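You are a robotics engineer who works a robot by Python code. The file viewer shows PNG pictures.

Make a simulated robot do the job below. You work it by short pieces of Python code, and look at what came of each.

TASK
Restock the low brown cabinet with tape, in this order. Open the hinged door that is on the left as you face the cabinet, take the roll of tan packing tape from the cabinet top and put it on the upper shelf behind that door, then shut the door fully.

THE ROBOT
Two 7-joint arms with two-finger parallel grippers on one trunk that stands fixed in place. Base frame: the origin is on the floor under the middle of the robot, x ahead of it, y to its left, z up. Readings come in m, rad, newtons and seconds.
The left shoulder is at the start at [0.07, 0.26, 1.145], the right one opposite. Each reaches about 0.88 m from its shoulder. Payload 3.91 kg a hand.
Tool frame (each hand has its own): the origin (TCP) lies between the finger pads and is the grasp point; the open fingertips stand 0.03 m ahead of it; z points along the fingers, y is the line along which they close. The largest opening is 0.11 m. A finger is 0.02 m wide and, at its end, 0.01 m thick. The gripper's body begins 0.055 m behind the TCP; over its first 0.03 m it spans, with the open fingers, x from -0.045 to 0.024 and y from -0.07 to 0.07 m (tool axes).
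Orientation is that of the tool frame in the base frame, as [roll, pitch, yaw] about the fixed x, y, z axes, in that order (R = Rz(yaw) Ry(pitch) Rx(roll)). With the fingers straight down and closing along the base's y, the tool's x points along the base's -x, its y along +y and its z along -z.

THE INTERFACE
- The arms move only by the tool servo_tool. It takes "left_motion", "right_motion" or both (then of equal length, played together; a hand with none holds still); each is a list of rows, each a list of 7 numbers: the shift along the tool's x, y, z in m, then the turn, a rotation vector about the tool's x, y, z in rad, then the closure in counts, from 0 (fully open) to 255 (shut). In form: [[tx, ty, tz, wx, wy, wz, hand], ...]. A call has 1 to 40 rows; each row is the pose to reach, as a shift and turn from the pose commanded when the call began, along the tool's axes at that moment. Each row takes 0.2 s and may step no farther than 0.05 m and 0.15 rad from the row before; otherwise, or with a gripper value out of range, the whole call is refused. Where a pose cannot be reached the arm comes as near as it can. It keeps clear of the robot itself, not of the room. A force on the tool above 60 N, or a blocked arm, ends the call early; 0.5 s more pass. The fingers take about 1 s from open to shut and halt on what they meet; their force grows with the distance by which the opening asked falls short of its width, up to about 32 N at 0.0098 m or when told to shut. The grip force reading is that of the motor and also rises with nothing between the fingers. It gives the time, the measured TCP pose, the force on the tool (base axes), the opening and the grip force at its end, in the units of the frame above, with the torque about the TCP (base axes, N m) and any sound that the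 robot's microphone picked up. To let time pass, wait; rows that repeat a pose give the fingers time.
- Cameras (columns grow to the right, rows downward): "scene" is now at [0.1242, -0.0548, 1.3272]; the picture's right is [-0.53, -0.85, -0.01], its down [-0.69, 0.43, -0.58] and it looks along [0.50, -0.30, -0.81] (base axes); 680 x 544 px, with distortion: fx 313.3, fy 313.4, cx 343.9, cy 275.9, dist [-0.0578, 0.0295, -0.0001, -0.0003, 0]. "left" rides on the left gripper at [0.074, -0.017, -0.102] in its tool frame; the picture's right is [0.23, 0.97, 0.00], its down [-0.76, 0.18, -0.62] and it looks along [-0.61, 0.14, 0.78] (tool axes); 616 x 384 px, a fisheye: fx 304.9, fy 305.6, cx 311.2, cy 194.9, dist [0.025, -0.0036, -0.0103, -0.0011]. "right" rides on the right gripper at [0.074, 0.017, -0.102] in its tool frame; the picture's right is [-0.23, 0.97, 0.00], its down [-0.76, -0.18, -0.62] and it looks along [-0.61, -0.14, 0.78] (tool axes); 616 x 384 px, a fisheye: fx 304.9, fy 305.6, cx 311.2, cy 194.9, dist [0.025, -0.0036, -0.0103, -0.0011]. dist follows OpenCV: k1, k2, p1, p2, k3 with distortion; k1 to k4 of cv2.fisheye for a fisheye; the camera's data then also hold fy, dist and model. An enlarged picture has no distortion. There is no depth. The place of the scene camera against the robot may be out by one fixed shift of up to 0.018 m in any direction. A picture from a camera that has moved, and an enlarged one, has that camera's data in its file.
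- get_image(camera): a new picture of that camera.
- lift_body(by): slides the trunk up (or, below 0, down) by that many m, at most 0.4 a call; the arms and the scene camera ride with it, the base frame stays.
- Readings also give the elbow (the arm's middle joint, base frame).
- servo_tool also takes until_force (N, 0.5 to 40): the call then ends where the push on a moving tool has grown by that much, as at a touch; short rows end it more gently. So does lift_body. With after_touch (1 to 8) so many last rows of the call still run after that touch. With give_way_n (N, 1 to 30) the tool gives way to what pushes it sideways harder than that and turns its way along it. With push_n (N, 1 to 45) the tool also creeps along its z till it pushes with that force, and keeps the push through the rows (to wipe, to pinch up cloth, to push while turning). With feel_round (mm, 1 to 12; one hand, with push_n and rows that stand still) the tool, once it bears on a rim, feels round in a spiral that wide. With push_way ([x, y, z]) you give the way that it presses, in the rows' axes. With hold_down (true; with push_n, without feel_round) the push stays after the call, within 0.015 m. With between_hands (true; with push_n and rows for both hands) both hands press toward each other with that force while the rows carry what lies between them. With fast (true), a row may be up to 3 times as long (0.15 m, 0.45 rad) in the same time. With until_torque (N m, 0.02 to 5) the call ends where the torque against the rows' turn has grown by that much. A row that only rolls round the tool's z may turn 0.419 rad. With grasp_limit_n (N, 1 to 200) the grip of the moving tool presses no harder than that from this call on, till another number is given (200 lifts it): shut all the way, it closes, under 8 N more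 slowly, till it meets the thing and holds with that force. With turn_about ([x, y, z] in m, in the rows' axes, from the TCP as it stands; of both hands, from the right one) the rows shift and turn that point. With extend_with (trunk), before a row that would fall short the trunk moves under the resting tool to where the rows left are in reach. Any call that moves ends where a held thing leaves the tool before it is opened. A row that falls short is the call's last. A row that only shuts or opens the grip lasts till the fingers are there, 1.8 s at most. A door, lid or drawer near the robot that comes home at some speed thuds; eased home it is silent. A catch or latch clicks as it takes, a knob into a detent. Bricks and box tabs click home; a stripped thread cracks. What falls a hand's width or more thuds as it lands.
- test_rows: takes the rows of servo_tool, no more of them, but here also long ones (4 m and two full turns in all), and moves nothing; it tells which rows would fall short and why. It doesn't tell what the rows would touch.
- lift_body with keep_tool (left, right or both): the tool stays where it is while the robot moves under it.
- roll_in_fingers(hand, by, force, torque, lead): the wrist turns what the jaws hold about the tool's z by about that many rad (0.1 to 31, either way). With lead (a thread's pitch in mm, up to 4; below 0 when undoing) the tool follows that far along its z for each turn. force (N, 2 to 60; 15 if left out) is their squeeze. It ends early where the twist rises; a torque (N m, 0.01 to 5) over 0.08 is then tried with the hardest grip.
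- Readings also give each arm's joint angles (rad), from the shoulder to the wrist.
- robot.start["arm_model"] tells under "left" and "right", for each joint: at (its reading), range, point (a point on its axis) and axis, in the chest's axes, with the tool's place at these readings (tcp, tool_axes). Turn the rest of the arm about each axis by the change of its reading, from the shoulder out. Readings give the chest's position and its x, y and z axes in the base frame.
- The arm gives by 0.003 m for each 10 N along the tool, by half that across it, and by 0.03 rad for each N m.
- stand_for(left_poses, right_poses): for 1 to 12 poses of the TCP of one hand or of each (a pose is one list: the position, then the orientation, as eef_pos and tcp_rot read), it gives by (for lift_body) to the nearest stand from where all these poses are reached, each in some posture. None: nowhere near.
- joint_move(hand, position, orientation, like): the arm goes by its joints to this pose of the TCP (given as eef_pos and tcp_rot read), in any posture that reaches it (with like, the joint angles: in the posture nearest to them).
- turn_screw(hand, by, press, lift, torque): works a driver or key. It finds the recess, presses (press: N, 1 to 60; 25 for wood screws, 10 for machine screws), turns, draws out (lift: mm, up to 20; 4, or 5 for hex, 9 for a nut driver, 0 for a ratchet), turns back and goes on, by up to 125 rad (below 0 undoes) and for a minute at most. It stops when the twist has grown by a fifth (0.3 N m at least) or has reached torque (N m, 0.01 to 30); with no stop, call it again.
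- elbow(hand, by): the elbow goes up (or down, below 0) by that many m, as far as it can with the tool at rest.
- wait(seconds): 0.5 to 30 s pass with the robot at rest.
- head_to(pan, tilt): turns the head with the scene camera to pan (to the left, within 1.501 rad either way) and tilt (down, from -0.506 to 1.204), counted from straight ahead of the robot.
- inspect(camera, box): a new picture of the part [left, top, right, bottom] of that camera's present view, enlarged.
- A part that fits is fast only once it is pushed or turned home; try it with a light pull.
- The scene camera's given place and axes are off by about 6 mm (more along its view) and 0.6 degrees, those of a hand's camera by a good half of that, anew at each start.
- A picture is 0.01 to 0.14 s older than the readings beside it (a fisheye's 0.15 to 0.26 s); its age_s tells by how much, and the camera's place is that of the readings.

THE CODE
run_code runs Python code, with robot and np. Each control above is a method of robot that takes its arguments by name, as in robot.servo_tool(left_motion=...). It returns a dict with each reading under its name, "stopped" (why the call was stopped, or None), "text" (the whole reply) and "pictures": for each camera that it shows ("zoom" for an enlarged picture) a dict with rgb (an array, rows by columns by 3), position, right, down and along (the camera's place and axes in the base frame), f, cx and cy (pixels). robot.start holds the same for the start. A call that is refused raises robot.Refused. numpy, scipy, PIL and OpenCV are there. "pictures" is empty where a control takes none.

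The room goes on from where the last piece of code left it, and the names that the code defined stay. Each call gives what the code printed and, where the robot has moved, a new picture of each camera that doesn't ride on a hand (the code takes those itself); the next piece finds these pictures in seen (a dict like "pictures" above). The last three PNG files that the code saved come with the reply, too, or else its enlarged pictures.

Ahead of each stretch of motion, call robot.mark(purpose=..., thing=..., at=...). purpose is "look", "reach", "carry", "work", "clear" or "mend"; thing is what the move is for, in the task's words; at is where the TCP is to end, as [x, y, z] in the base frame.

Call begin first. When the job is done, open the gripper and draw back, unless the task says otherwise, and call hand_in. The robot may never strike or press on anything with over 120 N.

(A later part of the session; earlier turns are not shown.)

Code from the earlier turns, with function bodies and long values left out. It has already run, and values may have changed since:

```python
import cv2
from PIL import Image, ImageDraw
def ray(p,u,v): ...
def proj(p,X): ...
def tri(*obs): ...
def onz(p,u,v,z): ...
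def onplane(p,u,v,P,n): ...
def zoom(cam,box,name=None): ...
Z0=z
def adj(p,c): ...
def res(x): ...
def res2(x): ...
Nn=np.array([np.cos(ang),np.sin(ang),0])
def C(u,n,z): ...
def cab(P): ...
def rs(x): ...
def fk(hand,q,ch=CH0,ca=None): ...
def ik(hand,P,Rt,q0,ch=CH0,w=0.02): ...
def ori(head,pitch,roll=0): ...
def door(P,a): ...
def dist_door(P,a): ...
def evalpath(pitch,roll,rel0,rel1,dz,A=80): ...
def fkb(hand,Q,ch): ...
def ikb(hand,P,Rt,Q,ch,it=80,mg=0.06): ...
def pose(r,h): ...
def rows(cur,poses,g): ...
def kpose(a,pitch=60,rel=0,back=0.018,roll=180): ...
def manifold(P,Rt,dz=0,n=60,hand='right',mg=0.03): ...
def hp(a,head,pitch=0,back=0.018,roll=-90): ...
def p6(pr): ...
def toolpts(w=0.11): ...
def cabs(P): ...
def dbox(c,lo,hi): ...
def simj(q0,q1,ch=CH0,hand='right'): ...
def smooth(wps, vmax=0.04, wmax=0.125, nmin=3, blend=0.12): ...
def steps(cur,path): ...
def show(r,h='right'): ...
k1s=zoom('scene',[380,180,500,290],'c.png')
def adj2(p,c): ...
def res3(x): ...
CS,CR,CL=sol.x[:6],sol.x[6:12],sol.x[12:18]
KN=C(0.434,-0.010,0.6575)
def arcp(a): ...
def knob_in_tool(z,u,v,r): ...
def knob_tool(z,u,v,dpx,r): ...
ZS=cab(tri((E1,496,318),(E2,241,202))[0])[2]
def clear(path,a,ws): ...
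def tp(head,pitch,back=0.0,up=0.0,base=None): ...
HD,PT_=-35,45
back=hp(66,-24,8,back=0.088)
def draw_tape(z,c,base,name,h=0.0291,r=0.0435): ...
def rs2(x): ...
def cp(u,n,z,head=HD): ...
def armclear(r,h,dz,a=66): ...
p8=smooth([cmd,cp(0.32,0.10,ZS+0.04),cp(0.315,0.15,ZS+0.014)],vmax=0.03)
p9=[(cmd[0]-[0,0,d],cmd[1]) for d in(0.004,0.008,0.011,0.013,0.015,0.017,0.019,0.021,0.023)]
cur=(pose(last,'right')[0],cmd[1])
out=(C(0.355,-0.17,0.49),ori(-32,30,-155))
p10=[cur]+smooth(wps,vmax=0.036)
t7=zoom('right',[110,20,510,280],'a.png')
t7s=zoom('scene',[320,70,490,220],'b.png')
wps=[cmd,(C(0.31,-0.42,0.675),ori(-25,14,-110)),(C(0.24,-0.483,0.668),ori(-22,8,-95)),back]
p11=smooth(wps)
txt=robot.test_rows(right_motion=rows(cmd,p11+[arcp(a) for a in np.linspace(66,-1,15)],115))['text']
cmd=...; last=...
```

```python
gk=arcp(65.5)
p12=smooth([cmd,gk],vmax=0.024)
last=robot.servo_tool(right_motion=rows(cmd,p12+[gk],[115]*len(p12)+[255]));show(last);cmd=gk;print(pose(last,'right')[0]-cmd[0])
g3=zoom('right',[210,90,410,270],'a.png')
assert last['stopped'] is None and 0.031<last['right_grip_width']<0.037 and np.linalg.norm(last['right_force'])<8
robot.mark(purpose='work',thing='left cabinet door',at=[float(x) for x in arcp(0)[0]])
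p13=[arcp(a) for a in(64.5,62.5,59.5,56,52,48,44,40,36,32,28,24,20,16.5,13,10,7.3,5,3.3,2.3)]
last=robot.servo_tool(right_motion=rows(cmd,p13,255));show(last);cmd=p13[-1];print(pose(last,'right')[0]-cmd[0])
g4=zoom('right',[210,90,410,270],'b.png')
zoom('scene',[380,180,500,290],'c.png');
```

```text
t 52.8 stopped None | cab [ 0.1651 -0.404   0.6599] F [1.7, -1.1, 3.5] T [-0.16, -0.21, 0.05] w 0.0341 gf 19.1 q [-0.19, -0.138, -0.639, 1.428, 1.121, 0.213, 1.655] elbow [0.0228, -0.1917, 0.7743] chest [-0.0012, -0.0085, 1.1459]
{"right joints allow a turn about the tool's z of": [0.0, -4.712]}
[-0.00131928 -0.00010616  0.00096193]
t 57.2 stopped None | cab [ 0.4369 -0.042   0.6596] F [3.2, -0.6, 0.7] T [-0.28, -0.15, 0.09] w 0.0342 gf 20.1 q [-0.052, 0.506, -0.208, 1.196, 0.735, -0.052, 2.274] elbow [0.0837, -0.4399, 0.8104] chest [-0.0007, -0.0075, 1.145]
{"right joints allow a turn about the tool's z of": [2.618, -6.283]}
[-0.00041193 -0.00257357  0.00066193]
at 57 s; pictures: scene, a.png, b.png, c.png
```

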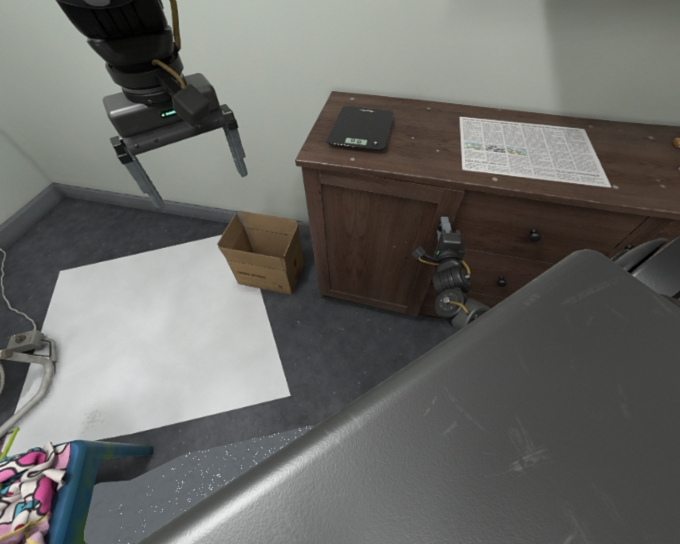

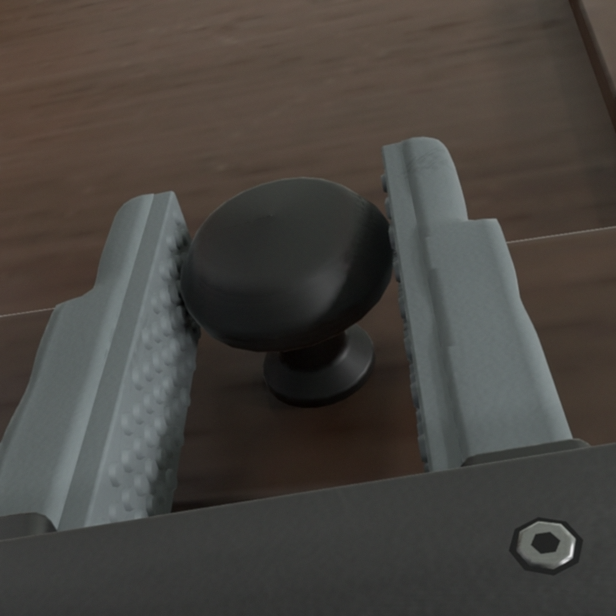

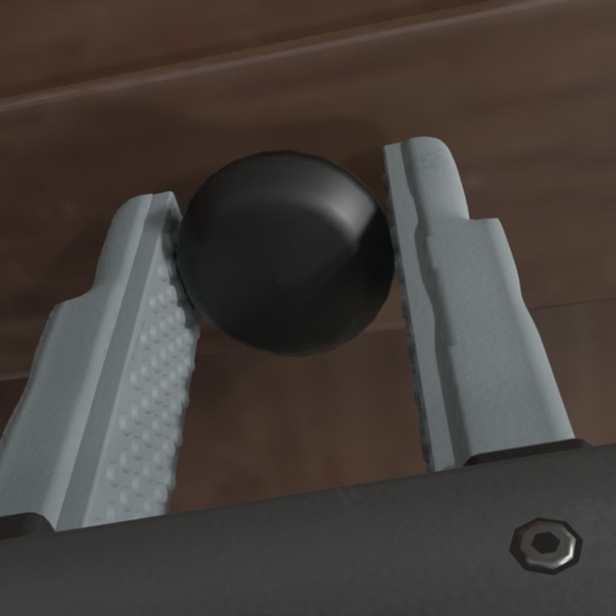

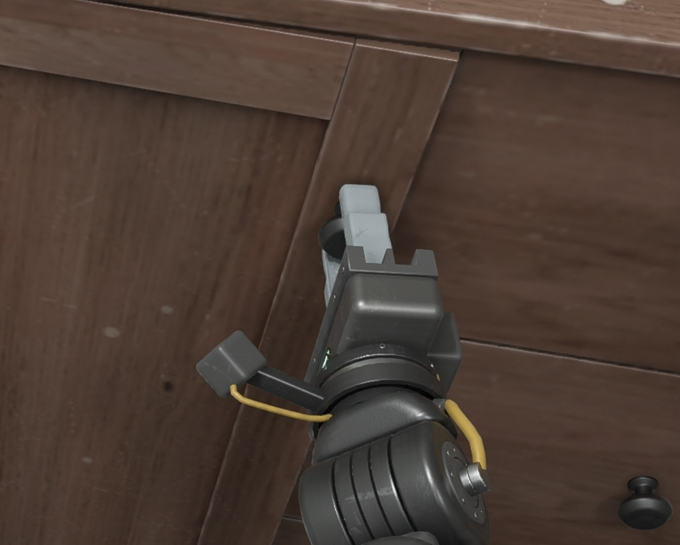

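```python
p14=[(cmd[0]+d*Nn,cmd[1]) for d in(0.004,0.008,0.011,0.0135,0.0155,0.0175,0.0195,0.0215,0.0235)]
last=robot.servo_tool(right_motion=rows(cmd,p14,255),until_force=9);show(last);print([l for l in last['text'].split('\n') if 'sound' in l or 'click' in l or 'thud' in l])
print('push',np.array(last['right_force'])@Nn)
c1=zoom('scene',[380,180,500,290],'a.png')
g5=zoom('right',[210,90,410,270],'b.png')
```

```text
t 59.6 stopped stopped in row 9 (right hand): the force on the tool changed by as much as was asked; the commanded pose now lies on the row's line, as far along as the tool got | cab [ 0.4377 -0.0257  0.6591] F [-4.3, -1.0, 0.8] T [-0.2, -0.27, 0.03] w 0.0341 gf 20.3 q [-0.009, 0.508, -0.195, 1.127, 0.703, -0.026, 2.292] elbow [0.0981, -0.4375, 0.8123] chest [-0.0011, -0.0075, 1.1464]
{"right joints allow a turn about the tool's z of": [2.793, -6.283], 'heard': 'click', 'stopped in row 9 (right hand)': "the force on the tool changed by as much as was asked; the commanded pose now lies on the row's line, as far along as the tool got"}
['heard: click']
push -2.3301810343218152
at 60 s; pictures: scene, a.png, b.png
```

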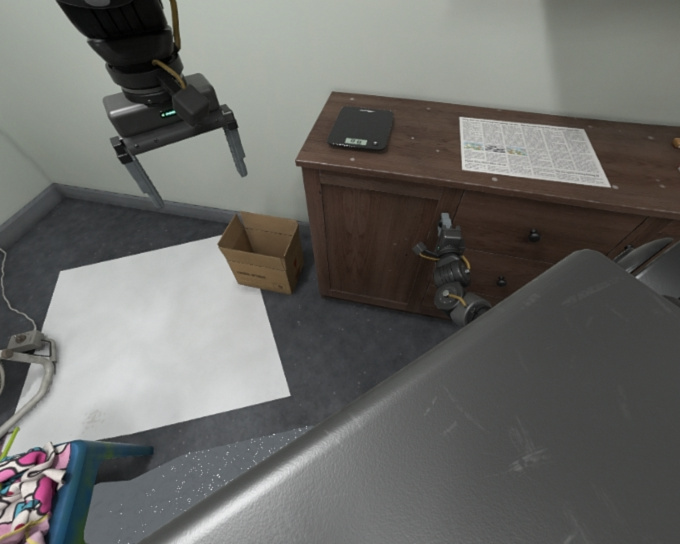

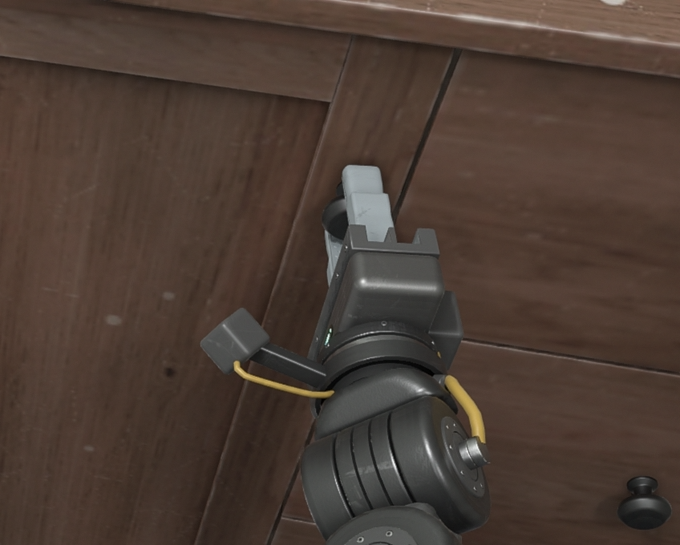

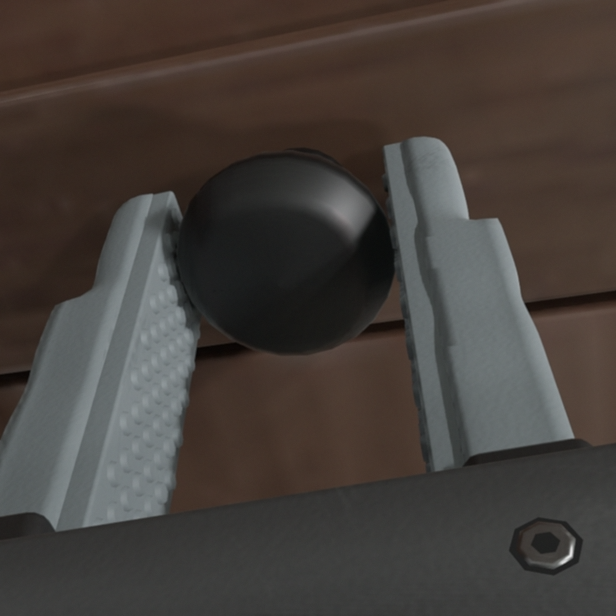

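```python
cur=(pose(last,'right')[0],cmd[1])
end=(cur[0]-0.15*cur[1][:,2],cur[1])
p15=[cur]+smooth([cur,end],vmax=0.03)
robot.mark(purpose='clear',thing='left cabinet door',at=[float(x) for x in end[0]])
last=robot.servo_tool(right_motion=rows(cur,p15,np.clip(np.linspace(115,-40,len(p15)),0,115)));show(last)
F=zoom('scene',[280,70,560,340],'a.png')
Image.fromarray(np.clip(np.abs(F['rgb'].astype(int)-Z0['rgb'].astype(int))*3,0,255).astype('uint8')).save('b.png')
c2=zoom('scene',[380,180,500,290],'c.png')
gy=lambda z,b:cv2.cvtColor(z['rgb'],cv2.COLOR_RGB2GRAY)[b[1]:b[3],b[0]:b[2]].astype(np.float32)
for nm,b in[('door',(270,60,398,170)),('drawer',(600,460,680,540))]:
    m=cv2.matchTemplate(gy(c2,b),gy(k1s,(b[0]+8,b[1]+8,b[2]-8,b[3]-8)),cv2.TM_CCOEFF_NORMED);print(nm,np.array(cv2.minMaxLoc(m)[3])-8,m.max())
```

```text
t 61.8 stopped None | cab [ 0.456  -0.1733  0.6719] F [0.2, 0.5, -0.3] T [0.01, 0.0, -0.01] w 0.1085 gf 0.1 q [-0.37, 0.447, -0.234, 1.613, 0.93, -0.103, 2.107] elbow [-0.0267, -0.4181, 0.8131] chest [-0.0006, -0.0077, 1.1461]
{"right joints allow a turn about the tool's z of": [1.396, -5.236]}
door [0 0] 0.98410636
drawer [0 0] 0.99205697
at 62 s; pictures: scene, a.png, b.png, c.png
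```

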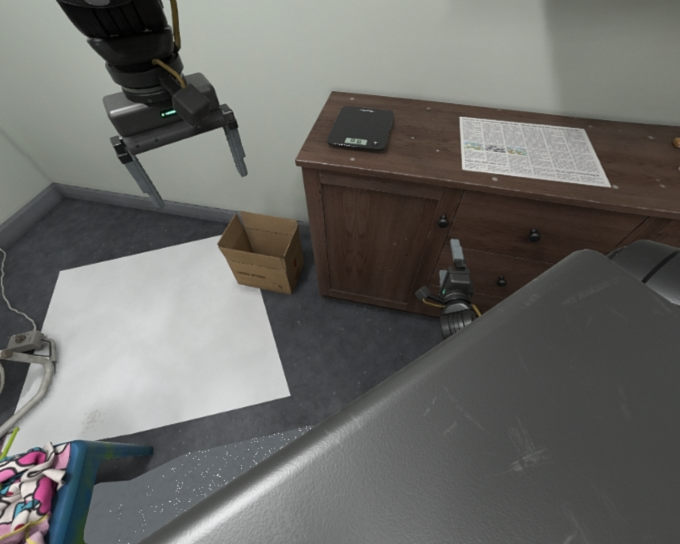

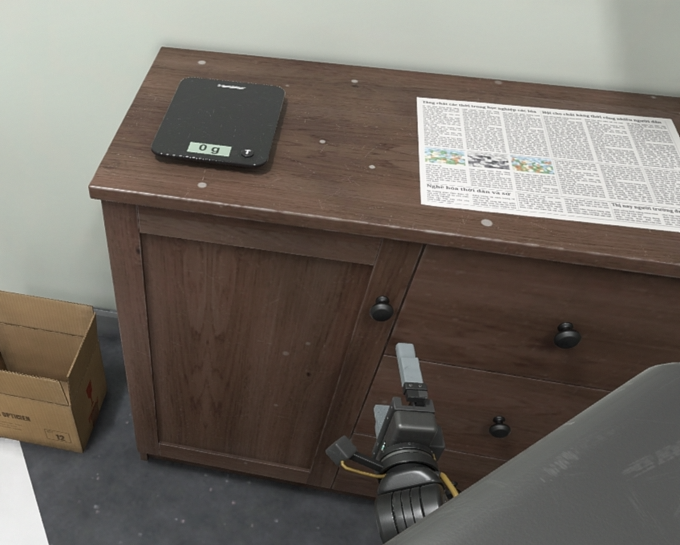

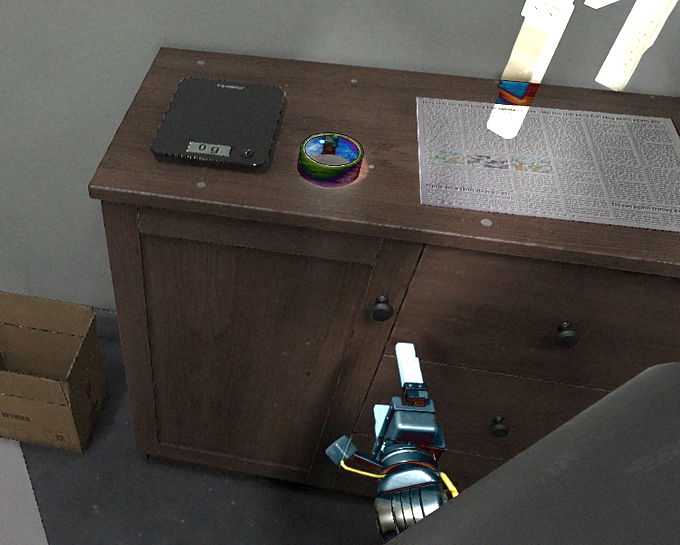

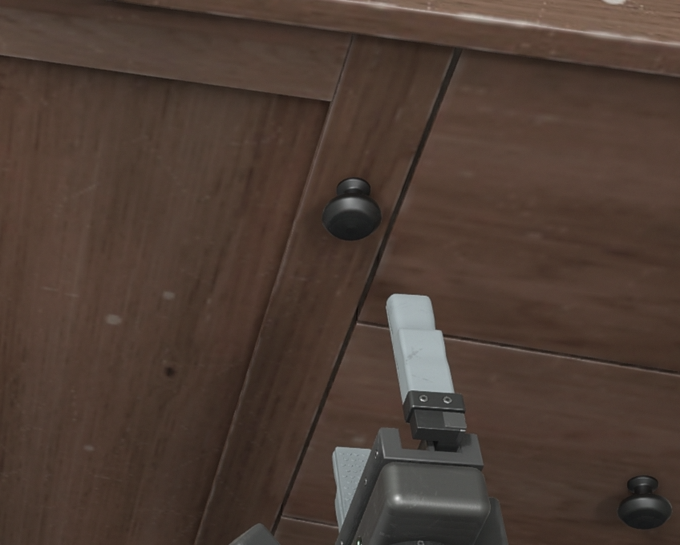

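Request:
hand_in()

```text
Handed in.
```

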